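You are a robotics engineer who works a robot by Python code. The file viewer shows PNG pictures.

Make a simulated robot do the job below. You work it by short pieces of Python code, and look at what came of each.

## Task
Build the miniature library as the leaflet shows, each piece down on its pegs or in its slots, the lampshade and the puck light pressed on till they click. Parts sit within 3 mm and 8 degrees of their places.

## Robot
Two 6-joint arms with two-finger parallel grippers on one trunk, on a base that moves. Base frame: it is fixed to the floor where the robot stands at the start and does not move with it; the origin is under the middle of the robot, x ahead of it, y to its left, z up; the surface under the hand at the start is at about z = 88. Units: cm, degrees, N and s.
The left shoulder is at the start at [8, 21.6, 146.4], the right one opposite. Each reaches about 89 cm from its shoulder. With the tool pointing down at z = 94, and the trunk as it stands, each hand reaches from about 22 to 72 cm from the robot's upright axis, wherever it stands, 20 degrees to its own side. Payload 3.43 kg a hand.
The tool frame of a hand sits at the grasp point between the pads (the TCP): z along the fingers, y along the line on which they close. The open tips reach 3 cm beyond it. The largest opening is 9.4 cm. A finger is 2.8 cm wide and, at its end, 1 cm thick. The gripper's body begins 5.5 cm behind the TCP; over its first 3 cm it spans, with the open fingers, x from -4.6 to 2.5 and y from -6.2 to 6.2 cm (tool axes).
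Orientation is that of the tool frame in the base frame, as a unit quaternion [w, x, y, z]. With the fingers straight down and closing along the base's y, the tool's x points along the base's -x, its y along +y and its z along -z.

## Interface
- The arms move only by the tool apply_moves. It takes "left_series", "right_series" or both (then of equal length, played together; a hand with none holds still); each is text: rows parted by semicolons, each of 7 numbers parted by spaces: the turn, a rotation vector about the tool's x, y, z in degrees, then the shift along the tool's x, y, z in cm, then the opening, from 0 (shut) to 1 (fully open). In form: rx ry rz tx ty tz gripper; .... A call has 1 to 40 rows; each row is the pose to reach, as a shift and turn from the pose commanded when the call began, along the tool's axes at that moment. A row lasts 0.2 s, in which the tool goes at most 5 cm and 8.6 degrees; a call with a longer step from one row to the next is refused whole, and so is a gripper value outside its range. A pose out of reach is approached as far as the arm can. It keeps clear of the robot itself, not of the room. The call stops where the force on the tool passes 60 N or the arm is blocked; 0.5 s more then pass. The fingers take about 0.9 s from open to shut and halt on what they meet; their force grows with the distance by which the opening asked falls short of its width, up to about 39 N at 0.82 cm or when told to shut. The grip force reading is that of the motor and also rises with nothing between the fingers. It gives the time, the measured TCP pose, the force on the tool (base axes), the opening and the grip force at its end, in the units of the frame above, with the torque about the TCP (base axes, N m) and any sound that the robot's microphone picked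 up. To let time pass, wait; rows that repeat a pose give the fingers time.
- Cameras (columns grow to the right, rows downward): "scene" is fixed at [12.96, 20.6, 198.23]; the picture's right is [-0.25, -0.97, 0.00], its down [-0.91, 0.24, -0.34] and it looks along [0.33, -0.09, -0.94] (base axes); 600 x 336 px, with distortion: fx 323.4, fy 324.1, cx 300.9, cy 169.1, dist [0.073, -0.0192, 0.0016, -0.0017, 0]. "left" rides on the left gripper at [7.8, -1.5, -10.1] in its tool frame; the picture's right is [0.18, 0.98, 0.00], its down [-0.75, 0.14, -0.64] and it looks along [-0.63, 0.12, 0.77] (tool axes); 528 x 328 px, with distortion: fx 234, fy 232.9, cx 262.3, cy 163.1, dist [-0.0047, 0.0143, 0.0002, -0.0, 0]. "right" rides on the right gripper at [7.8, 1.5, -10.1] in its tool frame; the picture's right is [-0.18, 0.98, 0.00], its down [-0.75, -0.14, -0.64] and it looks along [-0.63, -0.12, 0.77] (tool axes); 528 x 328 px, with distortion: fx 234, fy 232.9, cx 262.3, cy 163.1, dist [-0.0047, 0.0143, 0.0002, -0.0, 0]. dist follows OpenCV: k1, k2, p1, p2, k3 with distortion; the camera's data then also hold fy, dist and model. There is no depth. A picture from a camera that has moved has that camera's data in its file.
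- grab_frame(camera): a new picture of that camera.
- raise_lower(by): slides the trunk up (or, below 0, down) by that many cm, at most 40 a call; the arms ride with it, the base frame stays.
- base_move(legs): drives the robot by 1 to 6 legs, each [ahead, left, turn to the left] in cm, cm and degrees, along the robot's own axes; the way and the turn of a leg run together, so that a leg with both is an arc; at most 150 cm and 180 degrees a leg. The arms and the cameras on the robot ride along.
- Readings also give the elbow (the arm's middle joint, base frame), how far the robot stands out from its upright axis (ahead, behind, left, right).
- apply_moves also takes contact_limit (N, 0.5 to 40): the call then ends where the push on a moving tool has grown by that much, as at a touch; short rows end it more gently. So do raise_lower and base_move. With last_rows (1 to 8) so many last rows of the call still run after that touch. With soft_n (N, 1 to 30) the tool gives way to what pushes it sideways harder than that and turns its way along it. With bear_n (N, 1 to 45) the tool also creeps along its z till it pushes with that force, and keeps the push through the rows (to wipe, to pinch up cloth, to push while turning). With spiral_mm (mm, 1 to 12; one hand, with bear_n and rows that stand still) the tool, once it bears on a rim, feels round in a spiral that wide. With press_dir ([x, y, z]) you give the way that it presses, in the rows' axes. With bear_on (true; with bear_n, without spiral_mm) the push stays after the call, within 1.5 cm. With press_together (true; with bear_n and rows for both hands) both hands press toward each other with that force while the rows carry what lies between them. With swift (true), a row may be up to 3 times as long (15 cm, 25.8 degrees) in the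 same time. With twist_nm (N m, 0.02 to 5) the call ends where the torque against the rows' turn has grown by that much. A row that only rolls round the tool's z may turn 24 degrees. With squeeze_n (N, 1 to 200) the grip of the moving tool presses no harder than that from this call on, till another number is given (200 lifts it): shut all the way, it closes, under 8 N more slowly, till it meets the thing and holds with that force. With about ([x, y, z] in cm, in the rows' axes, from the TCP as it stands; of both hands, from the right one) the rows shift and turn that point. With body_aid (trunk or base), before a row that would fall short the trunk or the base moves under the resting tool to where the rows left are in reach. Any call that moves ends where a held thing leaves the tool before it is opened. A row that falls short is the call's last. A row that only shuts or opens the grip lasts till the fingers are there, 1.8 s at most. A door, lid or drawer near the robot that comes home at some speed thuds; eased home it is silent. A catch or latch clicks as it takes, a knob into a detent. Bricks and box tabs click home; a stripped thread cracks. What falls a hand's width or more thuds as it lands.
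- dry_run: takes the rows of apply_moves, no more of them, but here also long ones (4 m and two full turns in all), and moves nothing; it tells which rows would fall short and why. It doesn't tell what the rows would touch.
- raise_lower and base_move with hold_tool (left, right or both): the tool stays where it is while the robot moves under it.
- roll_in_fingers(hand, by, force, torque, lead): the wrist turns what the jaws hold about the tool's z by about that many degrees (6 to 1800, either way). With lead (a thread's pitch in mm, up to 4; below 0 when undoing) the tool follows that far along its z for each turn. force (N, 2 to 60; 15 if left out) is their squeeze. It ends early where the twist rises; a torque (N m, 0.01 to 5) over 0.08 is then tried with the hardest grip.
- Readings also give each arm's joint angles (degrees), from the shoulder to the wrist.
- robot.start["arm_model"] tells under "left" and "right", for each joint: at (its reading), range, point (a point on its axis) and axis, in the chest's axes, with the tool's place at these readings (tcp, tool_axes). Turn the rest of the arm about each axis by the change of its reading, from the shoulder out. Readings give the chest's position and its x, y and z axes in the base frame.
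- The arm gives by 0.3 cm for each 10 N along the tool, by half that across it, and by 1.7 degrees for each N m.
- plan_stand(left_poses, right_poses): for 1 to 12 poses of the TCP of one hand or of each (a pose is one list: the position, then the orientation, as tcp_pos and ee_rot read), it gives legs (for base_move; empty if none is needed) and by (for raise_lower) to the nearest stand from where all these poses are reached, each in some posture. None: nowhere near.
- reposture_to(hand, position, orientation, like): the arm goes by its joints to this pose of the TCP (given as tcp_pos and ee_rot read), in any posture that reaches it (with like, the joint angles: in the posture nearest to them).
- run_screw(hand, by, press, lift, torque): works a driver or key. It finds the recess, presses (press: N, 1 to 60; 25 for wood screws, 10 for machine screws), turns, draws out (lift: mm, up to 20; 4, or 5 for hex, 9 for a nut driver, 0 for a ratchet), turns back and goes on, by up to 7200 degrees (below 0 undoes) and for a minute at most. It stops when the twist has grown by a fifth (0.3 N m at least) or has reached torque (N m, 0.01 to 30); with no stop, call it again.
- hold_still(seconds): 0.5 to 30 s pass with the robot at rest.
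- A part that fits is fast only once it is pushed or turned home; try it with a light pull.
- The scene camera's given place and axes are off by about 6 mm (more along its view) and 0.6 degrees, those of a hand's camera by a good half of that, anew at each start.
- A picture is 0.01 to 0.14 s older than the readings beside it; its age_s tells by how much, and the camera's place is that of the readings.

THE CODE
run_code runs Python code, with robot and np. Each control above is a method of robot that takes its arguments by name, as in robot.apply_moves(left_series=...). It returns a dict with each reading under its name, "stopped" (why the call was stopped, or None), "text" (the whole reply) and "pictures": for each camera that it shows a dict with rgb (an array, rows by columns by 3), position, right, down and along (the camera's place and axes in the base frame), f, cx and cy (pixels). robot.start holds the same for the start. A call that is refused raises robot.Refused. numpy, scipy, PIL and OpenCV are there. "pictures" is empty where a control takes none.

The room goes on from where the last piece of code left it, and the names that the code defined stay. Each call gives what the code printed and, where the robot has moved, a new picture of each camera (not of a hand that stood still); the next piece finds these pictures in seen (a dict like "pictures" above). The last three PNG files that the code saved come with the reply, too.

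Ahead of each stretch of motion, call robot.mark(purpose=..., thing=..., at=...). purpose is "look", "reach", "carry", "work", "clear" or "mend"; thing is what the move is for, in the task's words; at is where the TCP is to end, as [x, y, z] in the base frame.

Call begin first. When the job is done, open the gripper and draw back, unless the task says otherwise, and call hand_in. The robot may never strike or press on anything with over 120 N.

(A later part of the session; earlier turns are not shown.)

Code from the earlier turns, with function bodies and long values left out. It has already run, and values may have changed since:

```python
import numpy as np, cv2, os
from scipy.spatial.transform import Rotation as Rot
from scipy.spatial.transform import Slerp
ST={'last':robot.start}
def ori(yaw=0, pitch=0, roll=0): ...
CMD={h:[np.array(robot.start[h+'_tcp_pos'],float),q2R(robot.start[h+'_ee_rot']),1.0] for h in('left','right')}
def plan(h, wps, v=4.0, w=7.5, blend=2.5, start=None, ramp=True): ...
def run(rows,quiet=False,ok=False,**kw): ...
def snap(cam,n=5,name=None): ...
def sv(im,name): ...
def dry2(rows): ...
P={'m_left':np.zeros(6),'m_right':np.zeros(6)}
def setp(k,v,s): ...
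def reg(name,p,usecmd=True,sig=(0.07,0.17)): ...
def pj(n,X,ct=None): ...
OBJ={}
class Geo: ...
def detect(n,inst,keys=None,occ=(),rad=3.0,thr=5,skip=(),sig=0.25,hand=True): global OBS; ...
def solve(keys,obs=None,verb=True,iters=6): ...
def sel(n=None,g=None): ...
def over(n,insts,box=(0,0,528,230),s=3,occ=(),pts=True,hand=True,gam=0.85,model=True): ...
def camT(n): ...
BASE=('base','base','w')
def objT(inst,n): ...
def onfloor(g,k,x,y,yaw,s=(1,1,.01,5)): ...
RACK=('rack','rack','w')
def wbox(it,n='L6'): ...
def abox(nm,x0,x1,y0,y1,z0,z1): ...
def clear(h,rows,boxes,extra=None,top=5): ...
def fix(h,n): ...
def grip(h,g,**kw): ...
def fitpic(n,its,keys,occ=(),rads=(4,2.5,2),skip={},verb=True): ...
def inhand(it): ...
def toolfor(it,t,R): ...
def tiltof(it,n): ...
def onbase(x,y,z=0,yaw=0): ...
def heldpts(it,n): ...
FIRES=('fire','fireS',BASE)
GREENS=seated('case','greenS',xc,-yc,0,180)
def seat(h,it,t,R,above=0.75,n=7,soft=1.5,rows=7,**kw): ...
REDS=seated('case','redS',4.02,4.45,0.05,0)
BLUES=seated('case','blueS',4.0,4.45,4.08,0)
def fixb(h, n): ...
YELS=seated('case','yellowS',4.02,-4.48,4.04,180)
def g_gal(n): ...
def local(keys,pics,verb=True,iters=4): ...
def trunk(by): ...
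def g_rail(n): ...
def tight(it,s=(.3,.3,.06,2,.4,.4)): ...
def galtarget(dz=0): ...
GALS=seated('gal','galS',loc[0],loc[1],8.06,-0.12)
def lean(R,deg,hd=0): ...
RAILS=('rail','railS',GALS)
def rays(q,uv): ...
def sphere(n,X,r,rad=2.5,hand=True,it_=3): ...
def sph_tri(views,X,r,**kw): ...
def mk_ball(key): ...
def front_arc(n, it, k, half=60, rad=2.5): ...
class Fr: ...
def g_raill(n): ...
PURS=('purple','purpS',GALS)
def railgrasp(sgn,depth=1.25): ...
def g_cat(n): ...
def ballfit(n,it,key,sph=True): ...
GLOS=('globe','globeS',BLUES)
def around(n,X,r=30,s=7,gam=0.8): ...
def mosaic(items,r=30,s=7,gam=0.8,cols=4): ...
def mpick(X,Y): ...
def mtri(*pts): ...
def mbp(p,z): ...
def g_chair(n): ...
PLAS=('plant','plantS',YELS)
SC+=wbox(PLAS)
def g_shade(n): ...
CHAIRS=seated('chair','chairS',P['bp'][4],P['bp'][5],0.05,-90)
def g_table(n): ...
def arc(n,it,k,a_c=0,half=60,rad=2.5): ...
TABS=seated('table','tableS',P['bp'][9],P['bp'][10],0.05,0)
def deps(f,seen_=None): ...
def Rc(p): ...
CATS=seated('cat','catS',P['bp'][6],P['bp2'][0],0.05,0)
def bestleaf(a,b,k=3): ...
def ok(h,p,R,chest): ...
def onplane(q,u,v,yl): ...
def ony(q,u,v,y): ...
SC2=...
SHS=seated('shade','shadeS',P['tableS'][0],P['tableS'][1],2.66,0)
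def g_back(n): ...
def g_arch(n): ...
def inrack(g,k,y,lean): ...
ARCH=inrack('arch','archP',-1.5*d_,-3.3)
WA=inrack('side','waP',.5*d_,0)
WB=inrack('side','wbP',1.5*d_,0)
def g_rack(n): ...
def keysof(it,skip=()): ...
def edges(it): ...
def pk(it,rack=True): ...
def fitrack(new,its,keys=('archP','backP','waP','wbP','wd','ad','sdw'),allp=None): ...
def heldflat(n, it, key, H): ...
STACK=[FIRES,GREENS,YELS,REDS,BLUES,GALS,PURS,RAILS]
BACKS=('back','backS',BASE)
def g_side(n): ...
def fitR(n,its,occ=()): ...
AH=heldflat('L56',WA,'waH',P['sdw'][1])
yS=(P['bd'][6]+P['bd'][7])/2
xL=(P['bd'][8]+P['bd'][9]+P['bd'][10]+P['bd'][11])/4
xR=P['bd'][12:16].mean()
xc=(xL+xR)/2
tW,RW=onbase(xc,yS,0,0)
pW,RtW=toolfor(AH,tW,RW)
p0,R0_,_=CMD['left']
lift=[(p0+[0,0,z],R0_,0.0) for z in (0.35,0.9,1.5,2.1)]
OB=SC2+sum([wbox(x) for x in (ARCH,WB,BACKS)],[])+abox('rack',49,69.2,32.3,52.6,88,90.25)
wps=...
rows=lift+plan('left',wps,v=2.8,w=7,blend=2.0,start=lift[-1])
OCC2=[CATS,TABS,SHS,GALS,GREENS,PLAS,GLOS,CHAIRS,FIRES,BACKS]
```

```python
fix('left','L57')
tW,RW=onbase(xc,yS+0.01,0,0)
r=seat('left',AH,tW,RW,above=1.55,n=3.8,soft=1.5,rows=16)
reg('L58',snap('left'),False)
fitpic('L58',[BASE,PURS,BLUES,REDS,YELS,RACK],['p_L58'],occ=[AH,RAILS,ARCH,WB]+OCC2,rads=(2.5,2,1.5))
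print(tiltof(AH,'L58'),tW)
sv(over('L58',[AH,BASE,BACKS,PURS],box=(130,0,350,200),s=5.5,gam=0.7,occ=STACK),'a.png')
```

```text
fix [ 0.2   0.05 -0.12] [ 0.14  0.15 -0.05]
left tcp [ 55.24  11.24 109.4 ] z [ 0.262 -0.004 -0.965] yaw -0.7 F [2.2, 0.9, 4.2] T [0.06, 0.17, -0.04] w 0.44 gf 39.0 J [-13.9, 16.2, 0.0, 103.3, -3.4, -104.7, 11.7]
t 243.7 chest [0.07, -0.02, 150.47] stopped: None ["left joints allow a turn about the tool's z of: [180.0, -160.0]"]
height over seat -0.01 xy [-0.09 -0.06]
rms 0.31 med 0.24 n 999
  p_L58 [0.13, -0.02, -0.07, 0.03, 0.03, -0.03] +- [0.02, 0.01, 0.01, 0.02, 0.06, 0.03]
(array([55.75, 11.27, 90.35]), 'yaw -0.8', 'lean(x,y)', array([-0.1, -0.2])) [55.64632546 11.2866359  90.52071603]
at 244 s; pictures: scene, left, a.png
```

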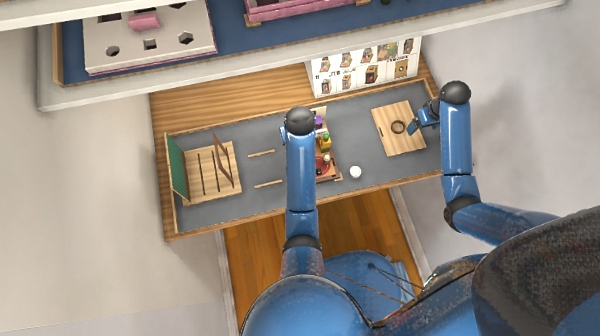

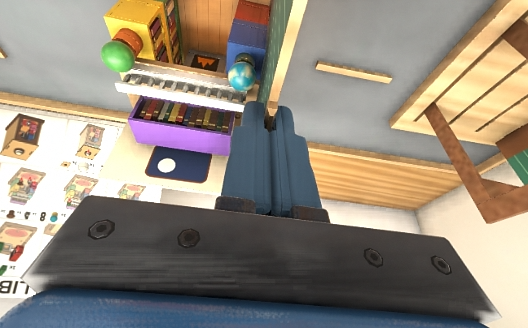

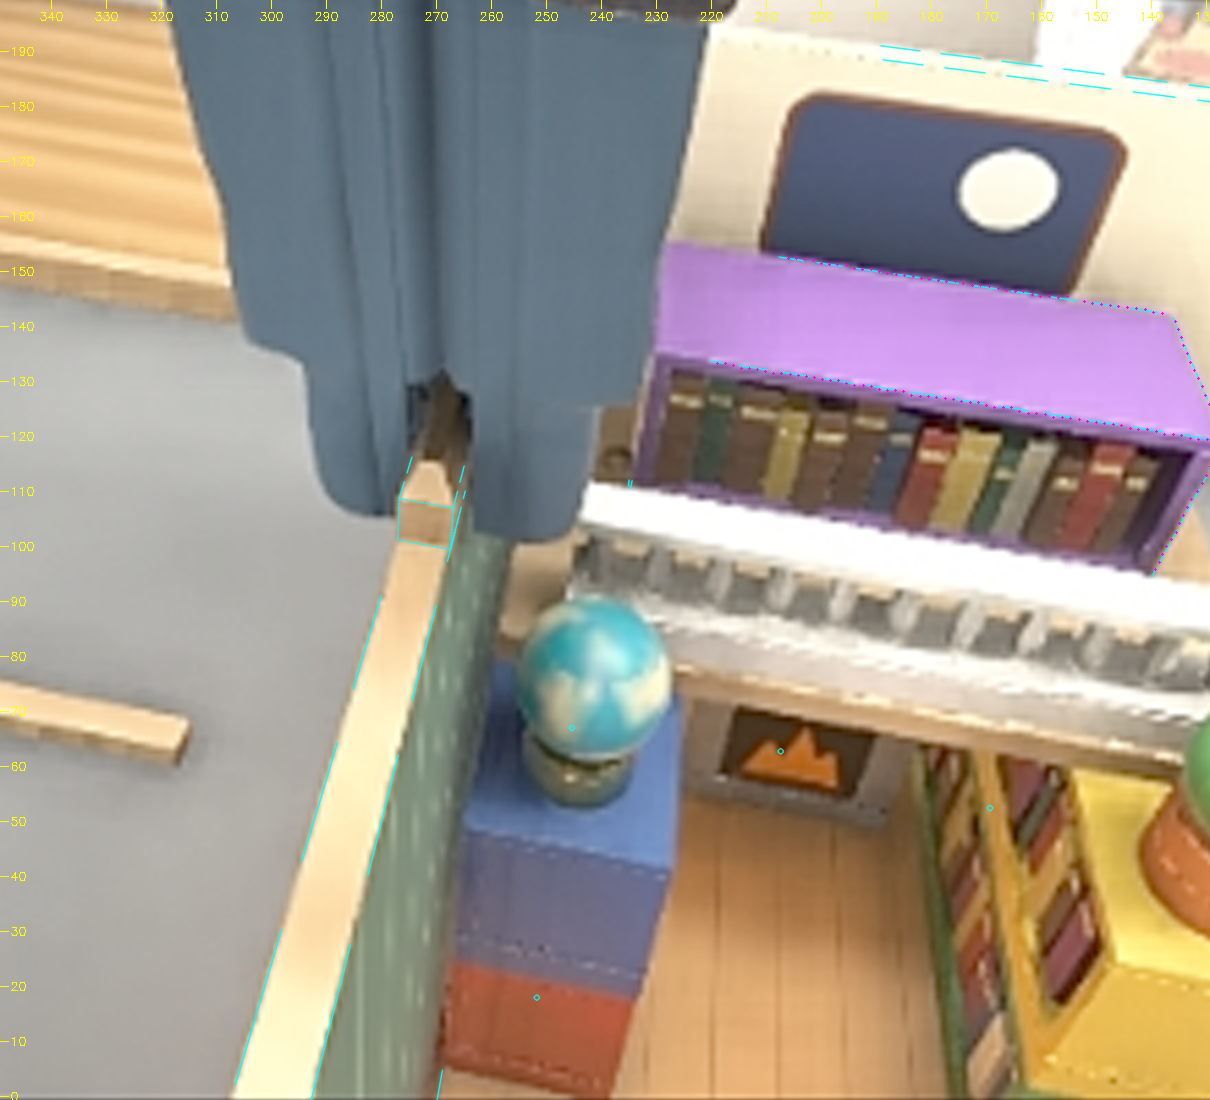

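```python
fixb('left','L58')
robot.mark(purpose='clear',thing='left side wall',at=[55.3,11.3,112.5])
r=grip('left',0.18)
reg('L59',snap('left'),False)
WLS=('side','wlS',BASE); setp('wlS',[xc,yS,-0.15,0,0,0],[.1,.05,.1,.3,2,.1])
fitpic('L59',[BASE,PURS,BLUES,REDS,YELS,RACK],['p_L59'],occ=[WLS,RAILS,ARCH,WB]+OCC2,rads=(2.5,2,1.5))
def topk(it): return [k for k in edges(it) if k in('bx01','bx11','by01','by11','bz00','bz01','bz10','bz11','ux01','ux11','uy01','uy11','uz00','uz01','uz10','uz11')]
for rad in (4,2,1.5):
    detect('L59',WLS,keys=topk(WLS),occ=STACK+[GLOS],rad=rad); solve(['wlS'],sel(['L59'],['side']),verb=rad==1.5)
print(tiltof(WLS,None))
sv(over('L59',[WLS,BACKS,PURS],box=(200,0,330,200),s=5,gam=0.7,occ=STACK),'a.png')
```

```text
fix [ 0.14 -0.01 -0.16] [-0.03  0.04 -0.1 ]
left tcp [ 55.22  11.26 109.36] z [ 0.26  -0.004 -0.966] yaw -0.7 F [0.0, 0.1, 0.2] T [-0.02, 0.03, 0.02] w 1.73 gf 0.1 J [-13.9, 16.2, 0.0, 103.4, -3.3, -104.8, 11.6]
t 245.6 chest [0.12, -0.01, 150.46] stopped: None ["left joints allow a turn about the tool's z of: [180.0, -160.0]"]
rms 0.31 med 0.23 n 972
  p_L59 [0.1, -0.01, -0.04, 0.01, 0.02, -0.1] +- [0.02, 0.01, 0.01, 0.02, 0.06, 0.04]
rms 0.35 med 0.25 n 206
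  wlS [-0.45, 6.34, 0.01, -0.34, 0.07, -0.04] +- [0.06, 0.05, 0.06, 0.07, 0.17, 0.1]
(array([55.59, 11.26, 90.53]), 'yaw -1.0', 'lean(x,y)', array([-0. , -0.1]))
at 246 s; pictures: scene, left, a.png
```

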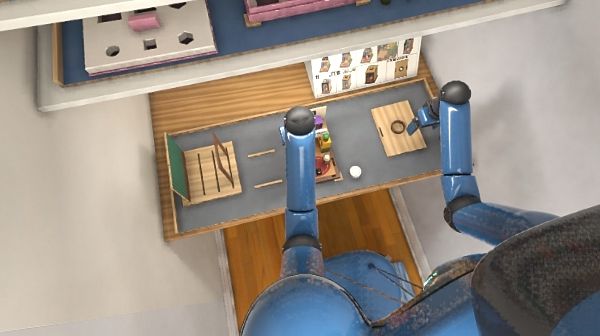

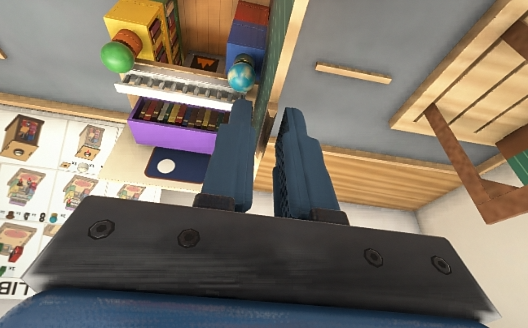

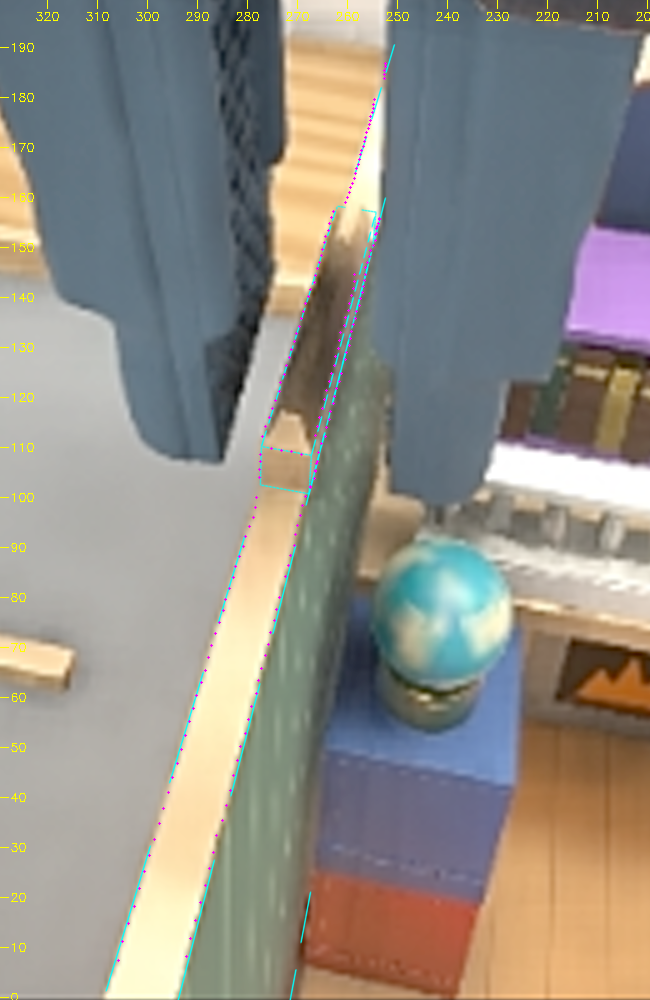

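```python
ch=ST['last']['chest position']
for ph in (0,-2,-4,-6):
    T_=[('hov',(59.1,50,112.2),-0.7,ph),('up',(59.1,50,111.6),-0.7,ph),('a',(62,46.5,111.6),-45,ph),('b',(67.8,43,111.6),-90,ph),('c',(67.8,22,111.6),-90,ph),('d',(67.8,-1,111.6),-95,ph),('e',(62.5,-7.5,111.6),-135,ph),('pre',(55.7,-3.3,111.4),-179.5,ph),('ab',(55.7,-1.45,111.0),-179.5,ph),('off',(55.7,-1.45,112.4),-179.5,ph)]
    print(ph,' '.join('%s:%d/%d/%d%s'%(k,q[3],q[5],q[6],'' if e<0.1 else '(%.1f)'%e) for k,v,yw,pt in T_ for q,e in [ok('left',v,ori(yw,pt),ch)]))
```

```text
0 hov:66/-108/-30 up:66/-108/-30 a:62/-106/-70 b:43/-97/-110 c:61/-105/-90 d:40/-95/-74 e:52/-101/-107 pre:80/-114/-152 ab:82/-114/-154 off:84/-115/-154(0.5)
-2 hov:64/-109/-30 up:63/-108/-30 a:61/-106/-70 b:44/-97/-109 c:61/-105/-90 d:39/-95/-74 e:53/-101/-107 pre:82/-113/-152 ab:84/-113/-154 off:85/-115/-154(0.1)
-4 hov:62/-110/-30 up:61/-109/-30 a:60/-106/-70 b:45/-97/-109 c:61/-105/-90 d:37/-95/-73 e:54/-101/-106 pre:84/-112/-152 ab:86/-112/-154 off:87/-114/-154
-6 hov:59/-110/-30 up:58/-109/-30 a:59/-106/-69 b:46/-96/-109 c:60/-105/-90 d:35/-95/-73 e:55/-101/-106 pre:85/-111/-152 ab:87/-111/-154 off:89/-113/-154
at 246 s; pictures: none, as the robot has not moved
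```

```python
fix('left','L59')
tb_,Rb_=objT(WB,None); topB=tb_+Rb_@[0,0,P['sdw'][1]+0.96]
Rg=Rot.from_matrix(Rb_)*ori(0,-5); pg=topB-1.15*Rg.apply([0,0,1.]); hov=pg+[0.2,0,3.1]; print(pg,hov)
p0,R0_,_=CMD['left']
lift=[(p0+[0,0,z],R0_,0.18) for z in (0.6,1.5,2.5)]
wps=[(p0+[0.3,0.8,3.1],R0_,0.18),(np.array([60.5,25,112.4]),ori(-0.7,10),0.22),(np.array([61,39,112.4]),ori(-0.7,1),0.24),(hov,Rg,0.24)]
rows=lift+plan('left',wps,v=3.6,blend=1.5,start=lift[-1]); print(len(rows)); assert dry2({'left':rows})
OB=SC2+sum([wbox(x) for x in (ARCH,WB,BACKS,WLS)],[])
clear('left',rows,OB,top=6)
robot.mark(purpose='reach',thing='right side wall',at=[float(x) for x in hov])
r=run({'left':rows})
reg('L60',snap('left'),False)
ns=['L60','L55','L54','L48','L47','L46','L45','L38','L39','L10','L11','L6','L7']
fitrack(['L60'],[ARCH,WB],keys=('archP','wbP','waP','ad','sdw'),allp=['L60','L55','L54','L48','L47'])
sv(over('L60',[RACK,ARCH,WB],box=(110,0,390,230),s=4.8,gam=0.9),'a.png')
```

```text
fix [-0.01  0.03  0.1 ] [-0.01  0.16 -0.01]
[ 59.25171981  50.00884225 109.0396372 ] [ 59.45171981  50.00884225 112.1396372 ]
17
[('tip-', 'wlS', 0.58), ('tip+', 'wlS', 0.61), ('fing-', 'wlS', 0.76), ('fing+', 'wlS', 0.78), ('tip+', 'wbP', 1.19), ('tip-', 'wbP', 1.55)]
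left tcp [ 59.14  50.07 111.97] z [-0.076 -0.004 -0.997] yaw -0.4 F [-0.1, -0.2, -0.8] T [-0.03, 0.01, 0.02] w 2.23 gf 0.0 J [28.3, 45.2, 0.0, 60.1, -2.0, -109.4, -29.6]
t 249.4 chest [0.11, -0.02, 150.46] stopped: None ["left joints allow a turn about the tool's z of: [140.0, -200.0]"]
rms 0.36 med 0.16 n 8675
  archP [-0.09, -7.48, -0.06, 0.01, -2.96, 0.06] +- [0.0, 0.01, 0.16, 0.02, 0.02, 0.03]
  wbP [-0.08, 7.53, 0.01, 0.08, -0.13, -0.01] +- [0.01, 0.01, 0.01, 0.04, 0.03, 0.02]
  waP [-0.08, 2.49, 0.0, -0.12, -0.17, -0.02] +- [0.01, 0.01, 0.01, 0.03, 0.03, 0.02]
  ad [6.09, 16.39, 0.24, 1.2, 1.62, 1.99, 4.5, 5.7] +- [0.0, 0.16, 0.0, 0.3, 0.01, 0.01, 0.1, 0.1]
  sdw [9.37, 16.65, 0.25, 1.2, 2.03, 0.56, -5.49, 3.98, 1.5] +- [0.01, 0.02, 0.0, 0.3, 0.01, 0.01, 0.1, 0.1, 0.1]
  p_L60 [-0.02, 0.05, -0.01, 0.01, -0.06, 0.06] +- [0.01, 0.01, 0.02, 0.03, 0.05, 0.04]
  p_L55 [-0.09, 0.04, -0.01, -0.02, -0.18, -0.06] +- [0.01, 0.01, 0.01, 0.02, 0.04, 0.03]
  p_L54 [-0.11, 0.08, -0.01, -0.1, -0.15, -0.03] +- [0.01, 0.01, 0.01, 0.03, 0.04, 0.03]
  p_L48 [-0.1, -0.01, 0.1, 0.12, -0.31, -0.11] +- [0.01, 0.0, 0.01, 0.03, 0.04, 0.03]
  p_L47 [-0.1, 0.04, -0.0, 0.1, -0.24, -0.12] +- [0.01, 0.01, 0.01, 0.03, 0.04, 0.04]
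at 249 s; pictures: scene, left, a.png
```

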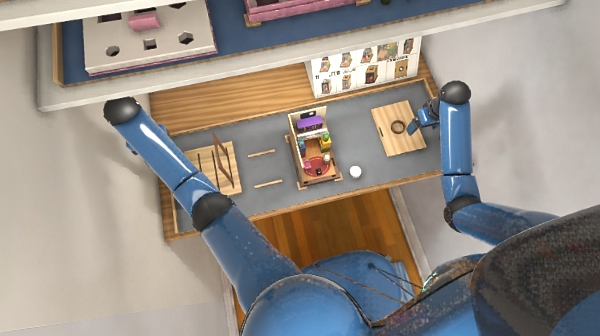

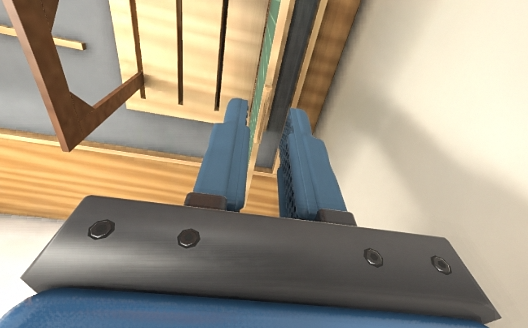

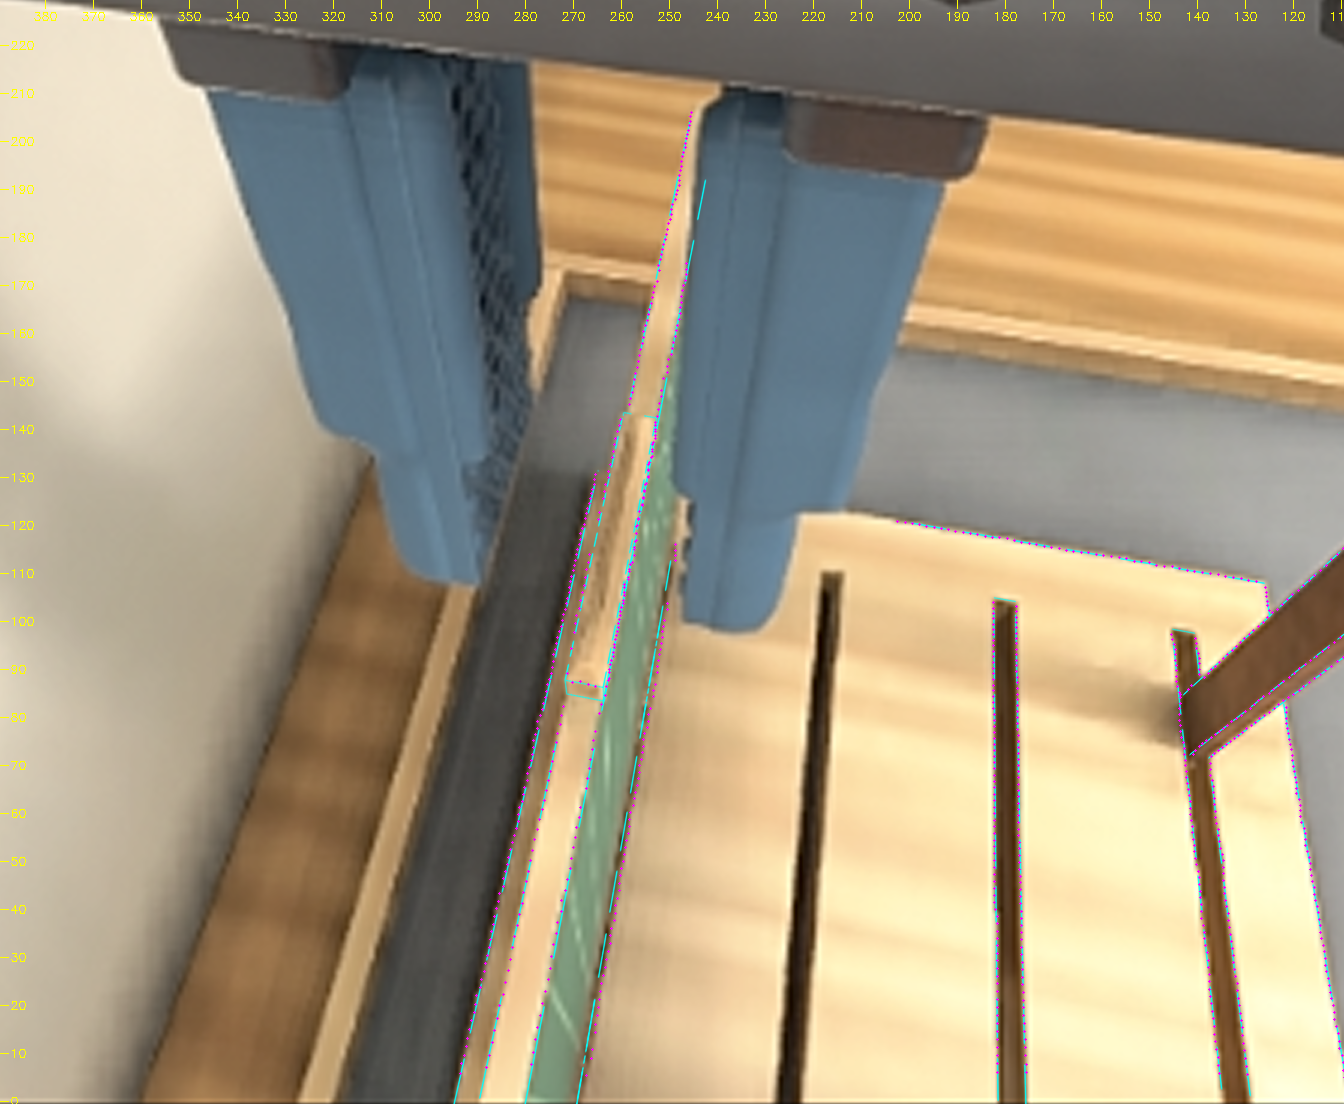

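```python
tb_,Rb_=objT(WB,None); topB=tb_+Rb_@[0,0,P['sdw'][1]+0.96]
Rg=Rot.from_matrix(Rb_)*ori(0,-5); pg=topB-1.05*Rg.apply([0,0,1.]); print(pg)
fix('left','L60')
rows=plan('left',[(pg+[0.05,0,1.6],Rg,0.2),(pg,Rg,0.18)],v=1.4,blend=0.8); assert dry2({'left':rows})
robot.mark(purpose='reach',thing='right side wall',at=[float(x) for x in pg])
r=run({'left':rows},contact_limit=5)
reg('L61',snap('left'),False)
r=grip('left',0.0,squeeze_n=30)
reg('L62',snap('left'),False)
fitR('L61',[ARCH,WB]); fitR('L62',[ARCH],[WB])
sv(np.hstack([over(n,[RACK,ARCH,WB],box=(220,0,340,200),s=5.5,gam=0.9) for n in ('L61','L62')]),'a.png')
```

```text
[ 59.22037238  50.02521026 108.90260129]
fix [-0.34  0.13 -0.19] [-0.21 -0.69  0.34]
left tcp [ 59.28  49.92 108.82] z [-0.088 -0.003 -0.996] yaw -0.9 F [-0.6, -0.6, -0.1] T [-0.05, 0.03, 0.03] w 1.73 gf 0.0 J [28.0, 45.1, 0.0, 54.8, -2.3, -104.5, -29.7]
t 251.3 chest [0.12, -0.0, 150.46] stopped: None ["left joints allow a turn about the tool's z of: [140.0, -200.0]"]
left tcp [ 59.27  49.95 108.79] z [-0.092 -0.003 -0.996] yaw -1.0 F [-0.4, 0.4, -0.5] T [-0.02, 0.02, 0.08] w 0.49 gf 38.6 J [28.1, 45.2, 0.0, 54.7, -2.4, -104.5, -29.7]
t 252.2 chest [0.14, 0.02, 150.46] stopped: None ["left joints allow a turn about the tool's z of: [140.0, -200.0]"]
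rms 0.28 med 0.12 n 1045
  p_L61 [-0.04, 0.08, 0.11, 0.08, -0.07, 0.05] +- [0.01, 0.0, 0.01, 0.02, 0.04, 0.03]
rms 0.16 med 0.10 n 868
  p_L62 [0.02, 0.06, 0.08, 0.08, -0.1, 0.01] +- [0.04, 0.02, 0.01, 0.05, 0.06, 0.07]
at 252 s; pictures: scene, left, a.png
```

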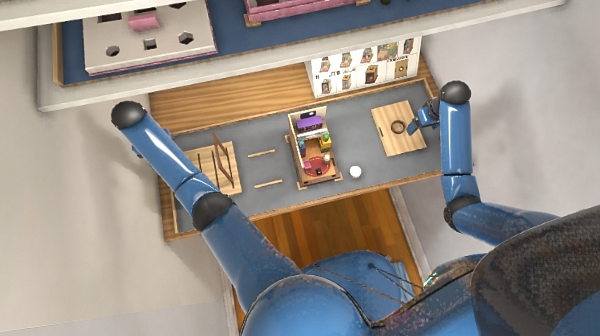

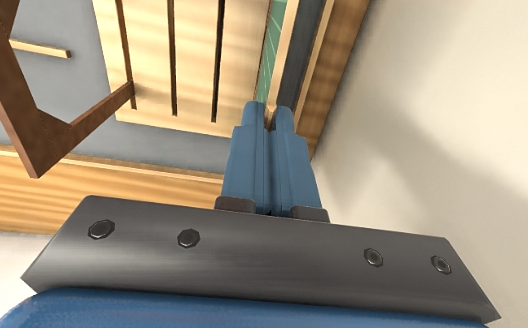

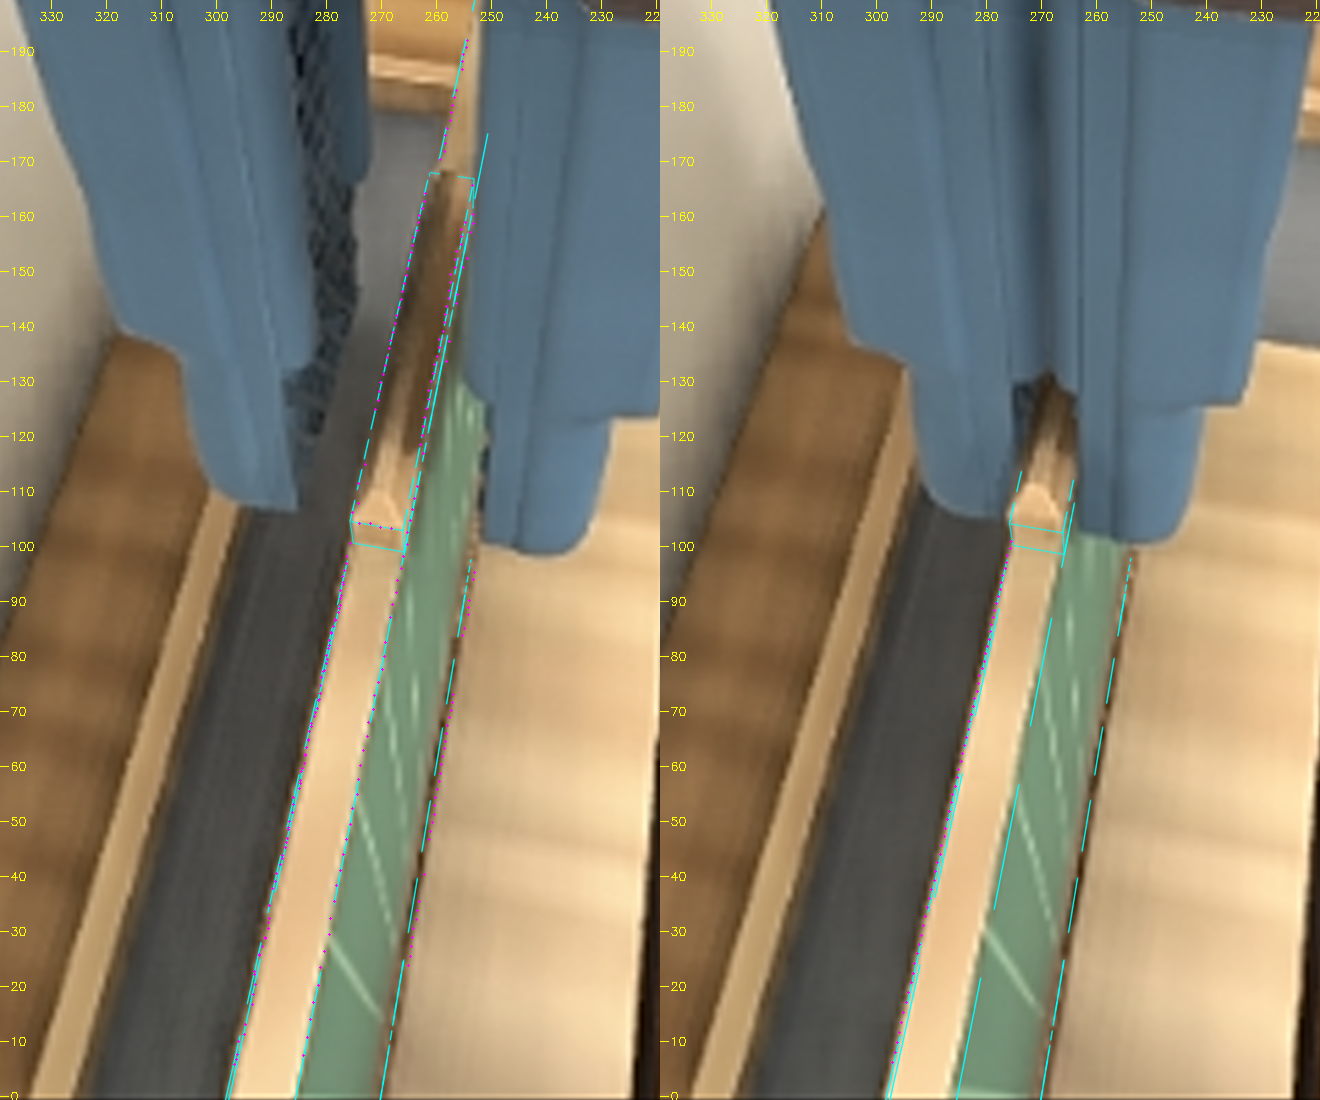

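```python
WH=heldflat('L61',WB,'wbH',P['sdw'][1]); print(inhand(WH)[0])
fix('left','L62')
tW,RW=onbase(xc,-yS,0,180); pW,RtW=toolfor(WH,tW,RW); print(pW,RtW.apply([0,0,1.]))
p0,R0_,_=CMD['left']
lift=[(p0+[0,0,z],R0_,0.0) for z in (0.4,1.1,1.9)]
z_=111.35
wps=[(p0+[0.2,-0.2,2.45],None,None),(np.array([62.3,46.8,z_]),ori(-42,-5),None),(np.array([67.9,43.5,z_]),ori(-82,-5),None),(np.array([68.2,33,z_]),ori(-90,-5),None),(np.array([68.2,8,z_]),ori(-91,-5),None),(np.array([67.6,-2.5,z_]),ori(-103,-5),None),(np.array([62.6,-7.8,z_]),ori(-138,-5),None),(pW+[0.2,-1.8,2.0],RtW,None)]
rows=lift+plan('left',wps,v=3.8,w=8.2,blend=2.5,start=lift[-1]); print(len(rows),dry2({'left':rows[:40]}))
OB=SC2+sum([wbox(x) for x in (ARCH,BACKS,WLS)],[])+abox('rack',49,69.2,32.3,52.6,88,90.25)+abox('puck',43.3,48.1,-10.4,-5.6,88.7,91.5)+abox('rimL',40,78,55,57.5,88,90.6)
def dense(rows,k=3):
    out=[]
    for a,b in zip(rows[:-1],rows[1:]):
        sl=Slerp([0,1],Rot.concatenate([a[1],b[1]]))
        out+=[(a[0]+(b[0]-a[0])*s,sl(s),a[2]) for s in np.arange(k)/k]
    return out+[rows[-1]]
clear('left',dense(rows[3:],2),OB,heldpts(WH,'L62'),top=10)
```

```text
off plane: top -0.03 tilt [ 0.18 -0.06]
[-1.4980697   0.         18.60807349]
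fix [ 0.09  0.03 -0.05] [-0.07  0.17 -0.27]
[ 55.36141186  -1.43327087 109.18847766] [ 0.08765418 -0.00100627 -0.99615046]
37 True
[('held', 'base', 0.93), ('held', 'puck', 1.08), ('held', 'rack', 1.17), ('held', 'backS', 1.39), ('held', 'galS', 1.72), ('held', 'yellowS', 1.73), ('held', 'greenS', 1.76), ('tip-', 'backS', 1.87), ('held', 'floor', 2.37), ('held', 'rimL', 2.47)]
at 252 s; pictures: scene
```

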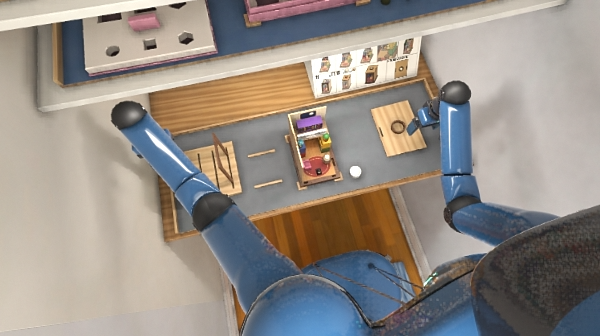

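```python
wps=[(p0+[0.2,-0.2,2.45],None,None),(np.array([62.3,47,z_]),ori(-42,-5),None),(np.array([68.0,43.7,z_]),ori(-82,-5),None),(np.array([68.4,33,z_]),ori(-90,-5),None),(np.array([68.5,8,z_]),ori(-91,-5),None),(np.array([68.0,-3.3,z_]),ori(-102,-5),None),(np.array([63.0,-9.0,z_]),ori(-138,-5),None),(np.array([58,-6.2,z_]),ori(-168,-5),None),(pW+[0.1,-1.8,2.0],RtW,None)]
rows=lift+plan('left',wps,v=3.7,w=8.0,blend=2.5,start=lift[-1]); print(len(rows)); assert len(rows)<=40 and dry2({'left':rows})
clear('left',dense(rows[3:],2),[b for b in OB if b[0] in('backS','archP','wlS','wallL','puck','shelf')],heldpts(WH,'L62'),top=8)
```

```text
38
[('held', 'puck', 1.12), ('held', 'backS', 1.73), ('tip-', 'backS', 2.3), ('tip-', 'wlS', 2.75), ('tip-', 'archP', 2.84), ('held', 'archP', 3.0), ('held', 'wlS', 3.17), ('tip+', 'backS', 3.19)]
at 252 s; pictures: scene
```

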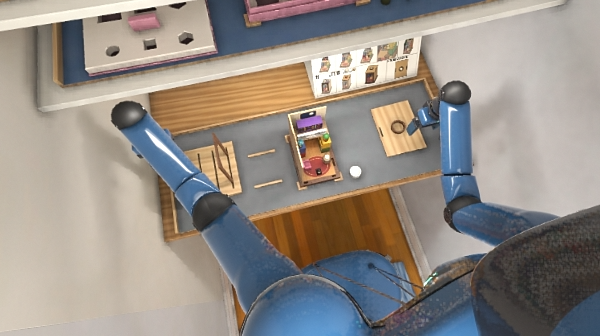

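```python
def g_puck(n):
    g=Geo();r0,h,rl=P['pd'][:3]; g.ell('bot',(0,0,0),r0); g.ell('top',(0,0,h),r0); g.ell('lens',(0,0,h),rl); g.box('b',-r0*.69,r0*.69,-r0*.69,r0*.69,0.02,h-.02,False); return g
OBJ['puck']=g_puck; setp('pd',[2.15,2.4,1.5],[.2,.5,.3]); PUCK=onfloor('puck','puckP',45.7,-8,0)
ims=[]
for n in ['R28','R29','R33','R34','L46','L50']:
    u,v=pj(n,[45.7,-8,90])[0]; u=int(np.clip(u,62,466)); v=int(np.clip(v,55,270))
    ims.append(over(n,[PUCK],box=(u-62,v-55,u+62,v+55),s=4,gam=1.3))
sv(np.vstack([np.hstack(ims[:3]),np.hstack(ims[3:])]),'a.png')
```

```text
at 252 s; pictures: a.png
```

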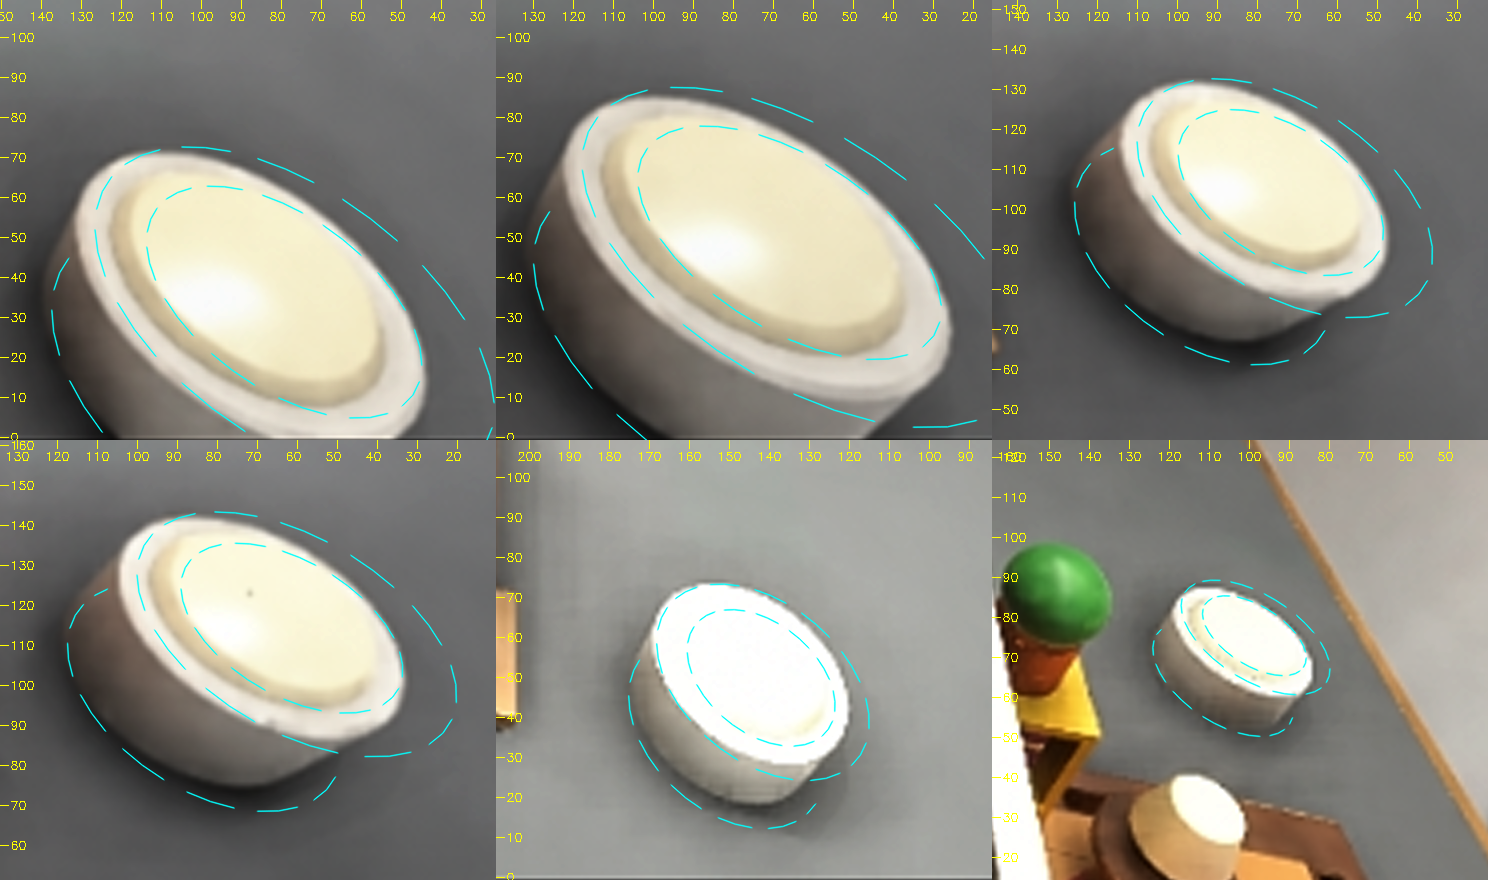

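```python
def g_puck(n):
    g=Geo();r0,h,rl,rb=P['pd']; g.ell('bot',(0,0,0),rb); g.ell('top',(0,0,h),r0); g.box('b',-r0*.69,r0*.69,-r0*.69,r0*.69,0.02,h-.02,False); g.Pt['c']=(0,0,h); return g
OBJ['puck']=g_puck; setp('pd',[2.0,2.0,1.5,1.9],[.2,.5,.3,.3]); P['puckP'][:2]=[45.85,-7.9]
pn=['R28','R29','R33','R34','L46','L50','L51']
for rad in (5,3,2,1.5):
    for n in pn: arc(n,PUCK,'bot',0,60,rad); arc(n,PUCK,'top',180,95,rad)
    solve(['puckP','pd'],sel(pn,['puck']),verb=rad==1.5)
ims=[]
for n in pn[:6]:
    u,v=pj(n,[45.7,-8,90])[0]; u=int(np.clip(u,62,466)); v=int(np.clip(v,55,270))
    ims.append(over(n,[PUCK],box=(u-62,v-55,u+62,v+55),s=4,gam=1.3))
sv(np.vstack([np.hstack(ims[:3]),np.hstack(ims[3:])]),'b.png')
assert P['pd'][1]<2.5
robot.mark(purpose='carry',thing='right side wall',at=[float(x) for x in pW])
r=run({'left':rows})
reg('L63',snap('left'),False)
sv(over('L63',[WH,BASE,BACKS,WLS,PURS,YELS],box=(100,0,380,220),s=5,gam=0.8),'a.png')
```

```text
rms 0.49 med 0.34 n 585
  puckP [45.97, -7.85, 88.8, 0.05] +- [0.01, 0.01, 0.01, 4.89]
  pd [2.0, 2.1, 1.5, 1.94] +- [0.01, 0.02, 0.3, 0.01]
left tcp [ 55.43  -3.33 111.12] z [ 0.086 -0.002 -0.996] yaw 179.5 F [-1.4, -0.6, -0.2] T [0.0, 0.03, 0.0] w 0.48 gf 39.4 J [-28.9, 30.7, 0.0, 85.0, -2.5, -111.4, -152.7]
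t 260.2 chest [0.16, -0.05, 150.46] stopped: None ["left joints allow a turn about the tool's z of: [20.0, -320.0]"]
Traceback (most recent call last):
  File "code179", line 17, in <module>
    sv(over('L63',[WH,BASE,BACKS,WLS,PURS,YELS],box=(100,0,380,220),s=5,gam=0.8),'a.png')
       ~~~~^^^^^^^^^^^^^^^^^^^^^^^^^^^^^^^^^^^^^^^^^^^^^^^^^^^^^^^^^^^^^^^^^^^^^
  File "code24", line 22, in g_purple
    g=Geo();a,b,h=P['pd']; g.box('b',-a,a,-b,b,0,h); return g
            ^^^^^
ValueError: too many values to unpack (expected 3)
at 260 s; pictures: scene, left, b.png
```

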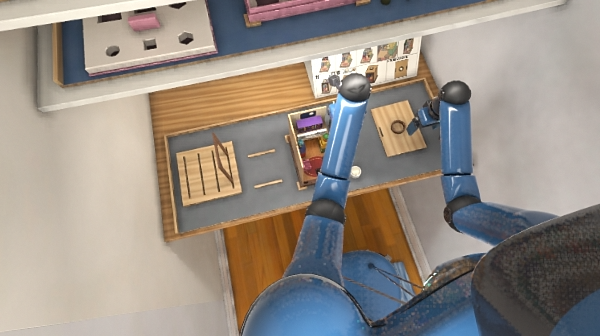

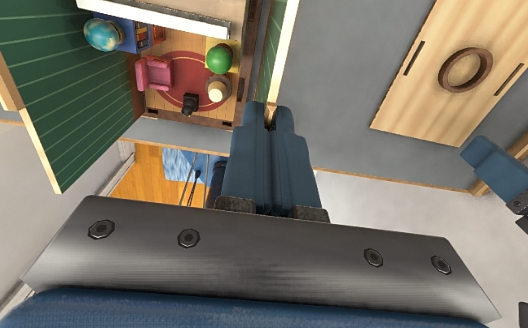

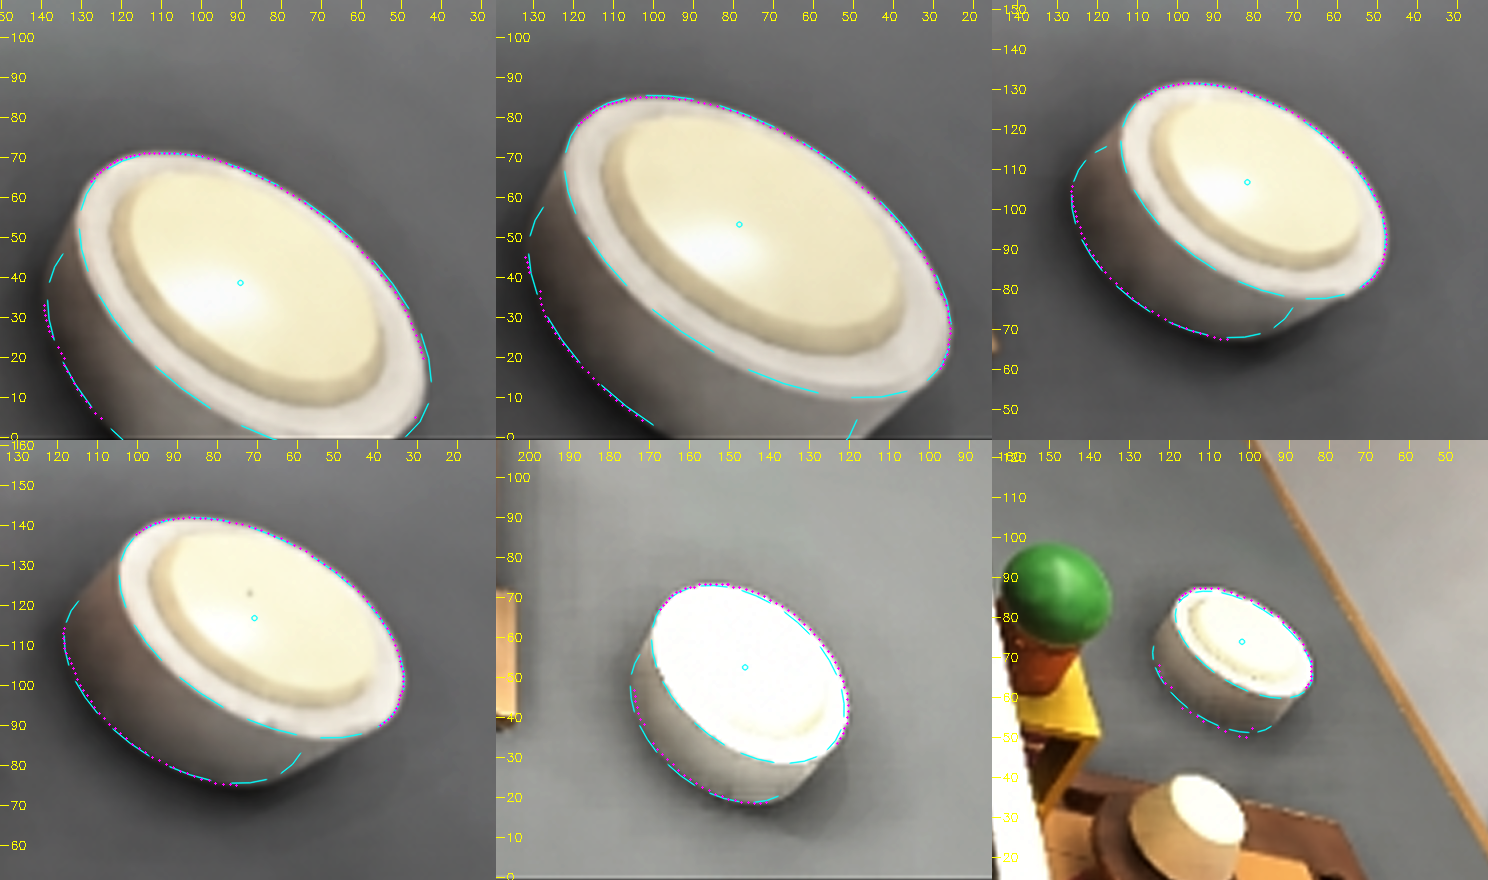

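```python
setp('pkd',P['pd'].copy(),[.05,.1,.3,.05])
def g_puck(n):
    g=Geo();r0,h,rl,rb=P['pkd']; g.ell('bot',(0,0,0),rb); g.ell('top',(0,0,h),r0); g.box('b',-r0*.69,r0*.69,-r0*.69,r0*.69,0.02,h-.02,False); g.Pt['c']=(0,0,h); return g
OBJ['puck']=g_puck
b_=[b for b in SC if b[0]=='purpS'][0]; print(b_[3],b_[4]); setp('pd',[b_[4][0],b_[4][1],b_[4][2]],[.02,.02,.02])
for rad in (2,1.5):
    detect('L63',WH,keys=[k for k in edges(WH) if k[0] in 'bu' and k not in('ux00','ux10','uy00','uy10')],rad=rad); solve(['wbH'],sel(['L63'],['side']),verb=rad==1.5)
fitpic('L63',[BASE,BLUES,YELS,RAILS],['p_L63'],occ=[WH,WLS,PURS,REDS]+OCC2,rads=(3,2,1.5))
for rad in (3,1.5):
    detect('L63',WLS,keys=topk(WLS),occ=STACK+[GLOS],rad=rad); solve(['wlS'],sel(['L59','L63'],['side']),verb=rad==1.5)
print(tiltof(WH,'L63'),tW,tiltof(WLS,None))
sv(over('L63',[WH,BASE,BACKS,WLS,RAILS,YELS,BLUES],box=(0,0,330,220),s=4.5,gam=0.8,occ=OCC2),'a.png')
sv(over('L63',[WH,BASE],box=(215,20,285,140),s=9,gam=0.6,occ=STACK),'b.png')
```

```text
[-4.19956789 -1.49464613  0.        ] [4.19956789 1.49464613 3.97952716]
rms 0.17 med 0.11 n 134
  wbH [-0.08, -0.01, -18.68, 0.03, -0.04, 0.1] +- [0.06, 0.02, 0.07, 0.15, 0.06, 0.2]
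rms 0.40 med 0.24 n 912
  p_L63 [-0.06, -0.14, 0.08, 0.19, 0.17, 0.15] +- [0.01, 0.01, 0.02, 0.05, 0.04, 0.05]
rms 0.25 med 0.12 n 590
  wlS [-0.37, 6.35, -0.08, -0.19, 0.01, 0.12] +- [0.02, 0.03, 0.01, 0.06, 0.1, 0.07]
(array([55.39, -3.44, 92.48]), 'yaw 179.8', 'lean(x,y)', array([ 0.2, -0.2])) [55.50028283 -1.43486511 90.52071603] (array([55.67, 11.27, 90.44]), 'yaw -0.8', 'lean(x,y)', array([ 0.1, -0. ]))
at 260 s; pictures: a.png, b.png
```

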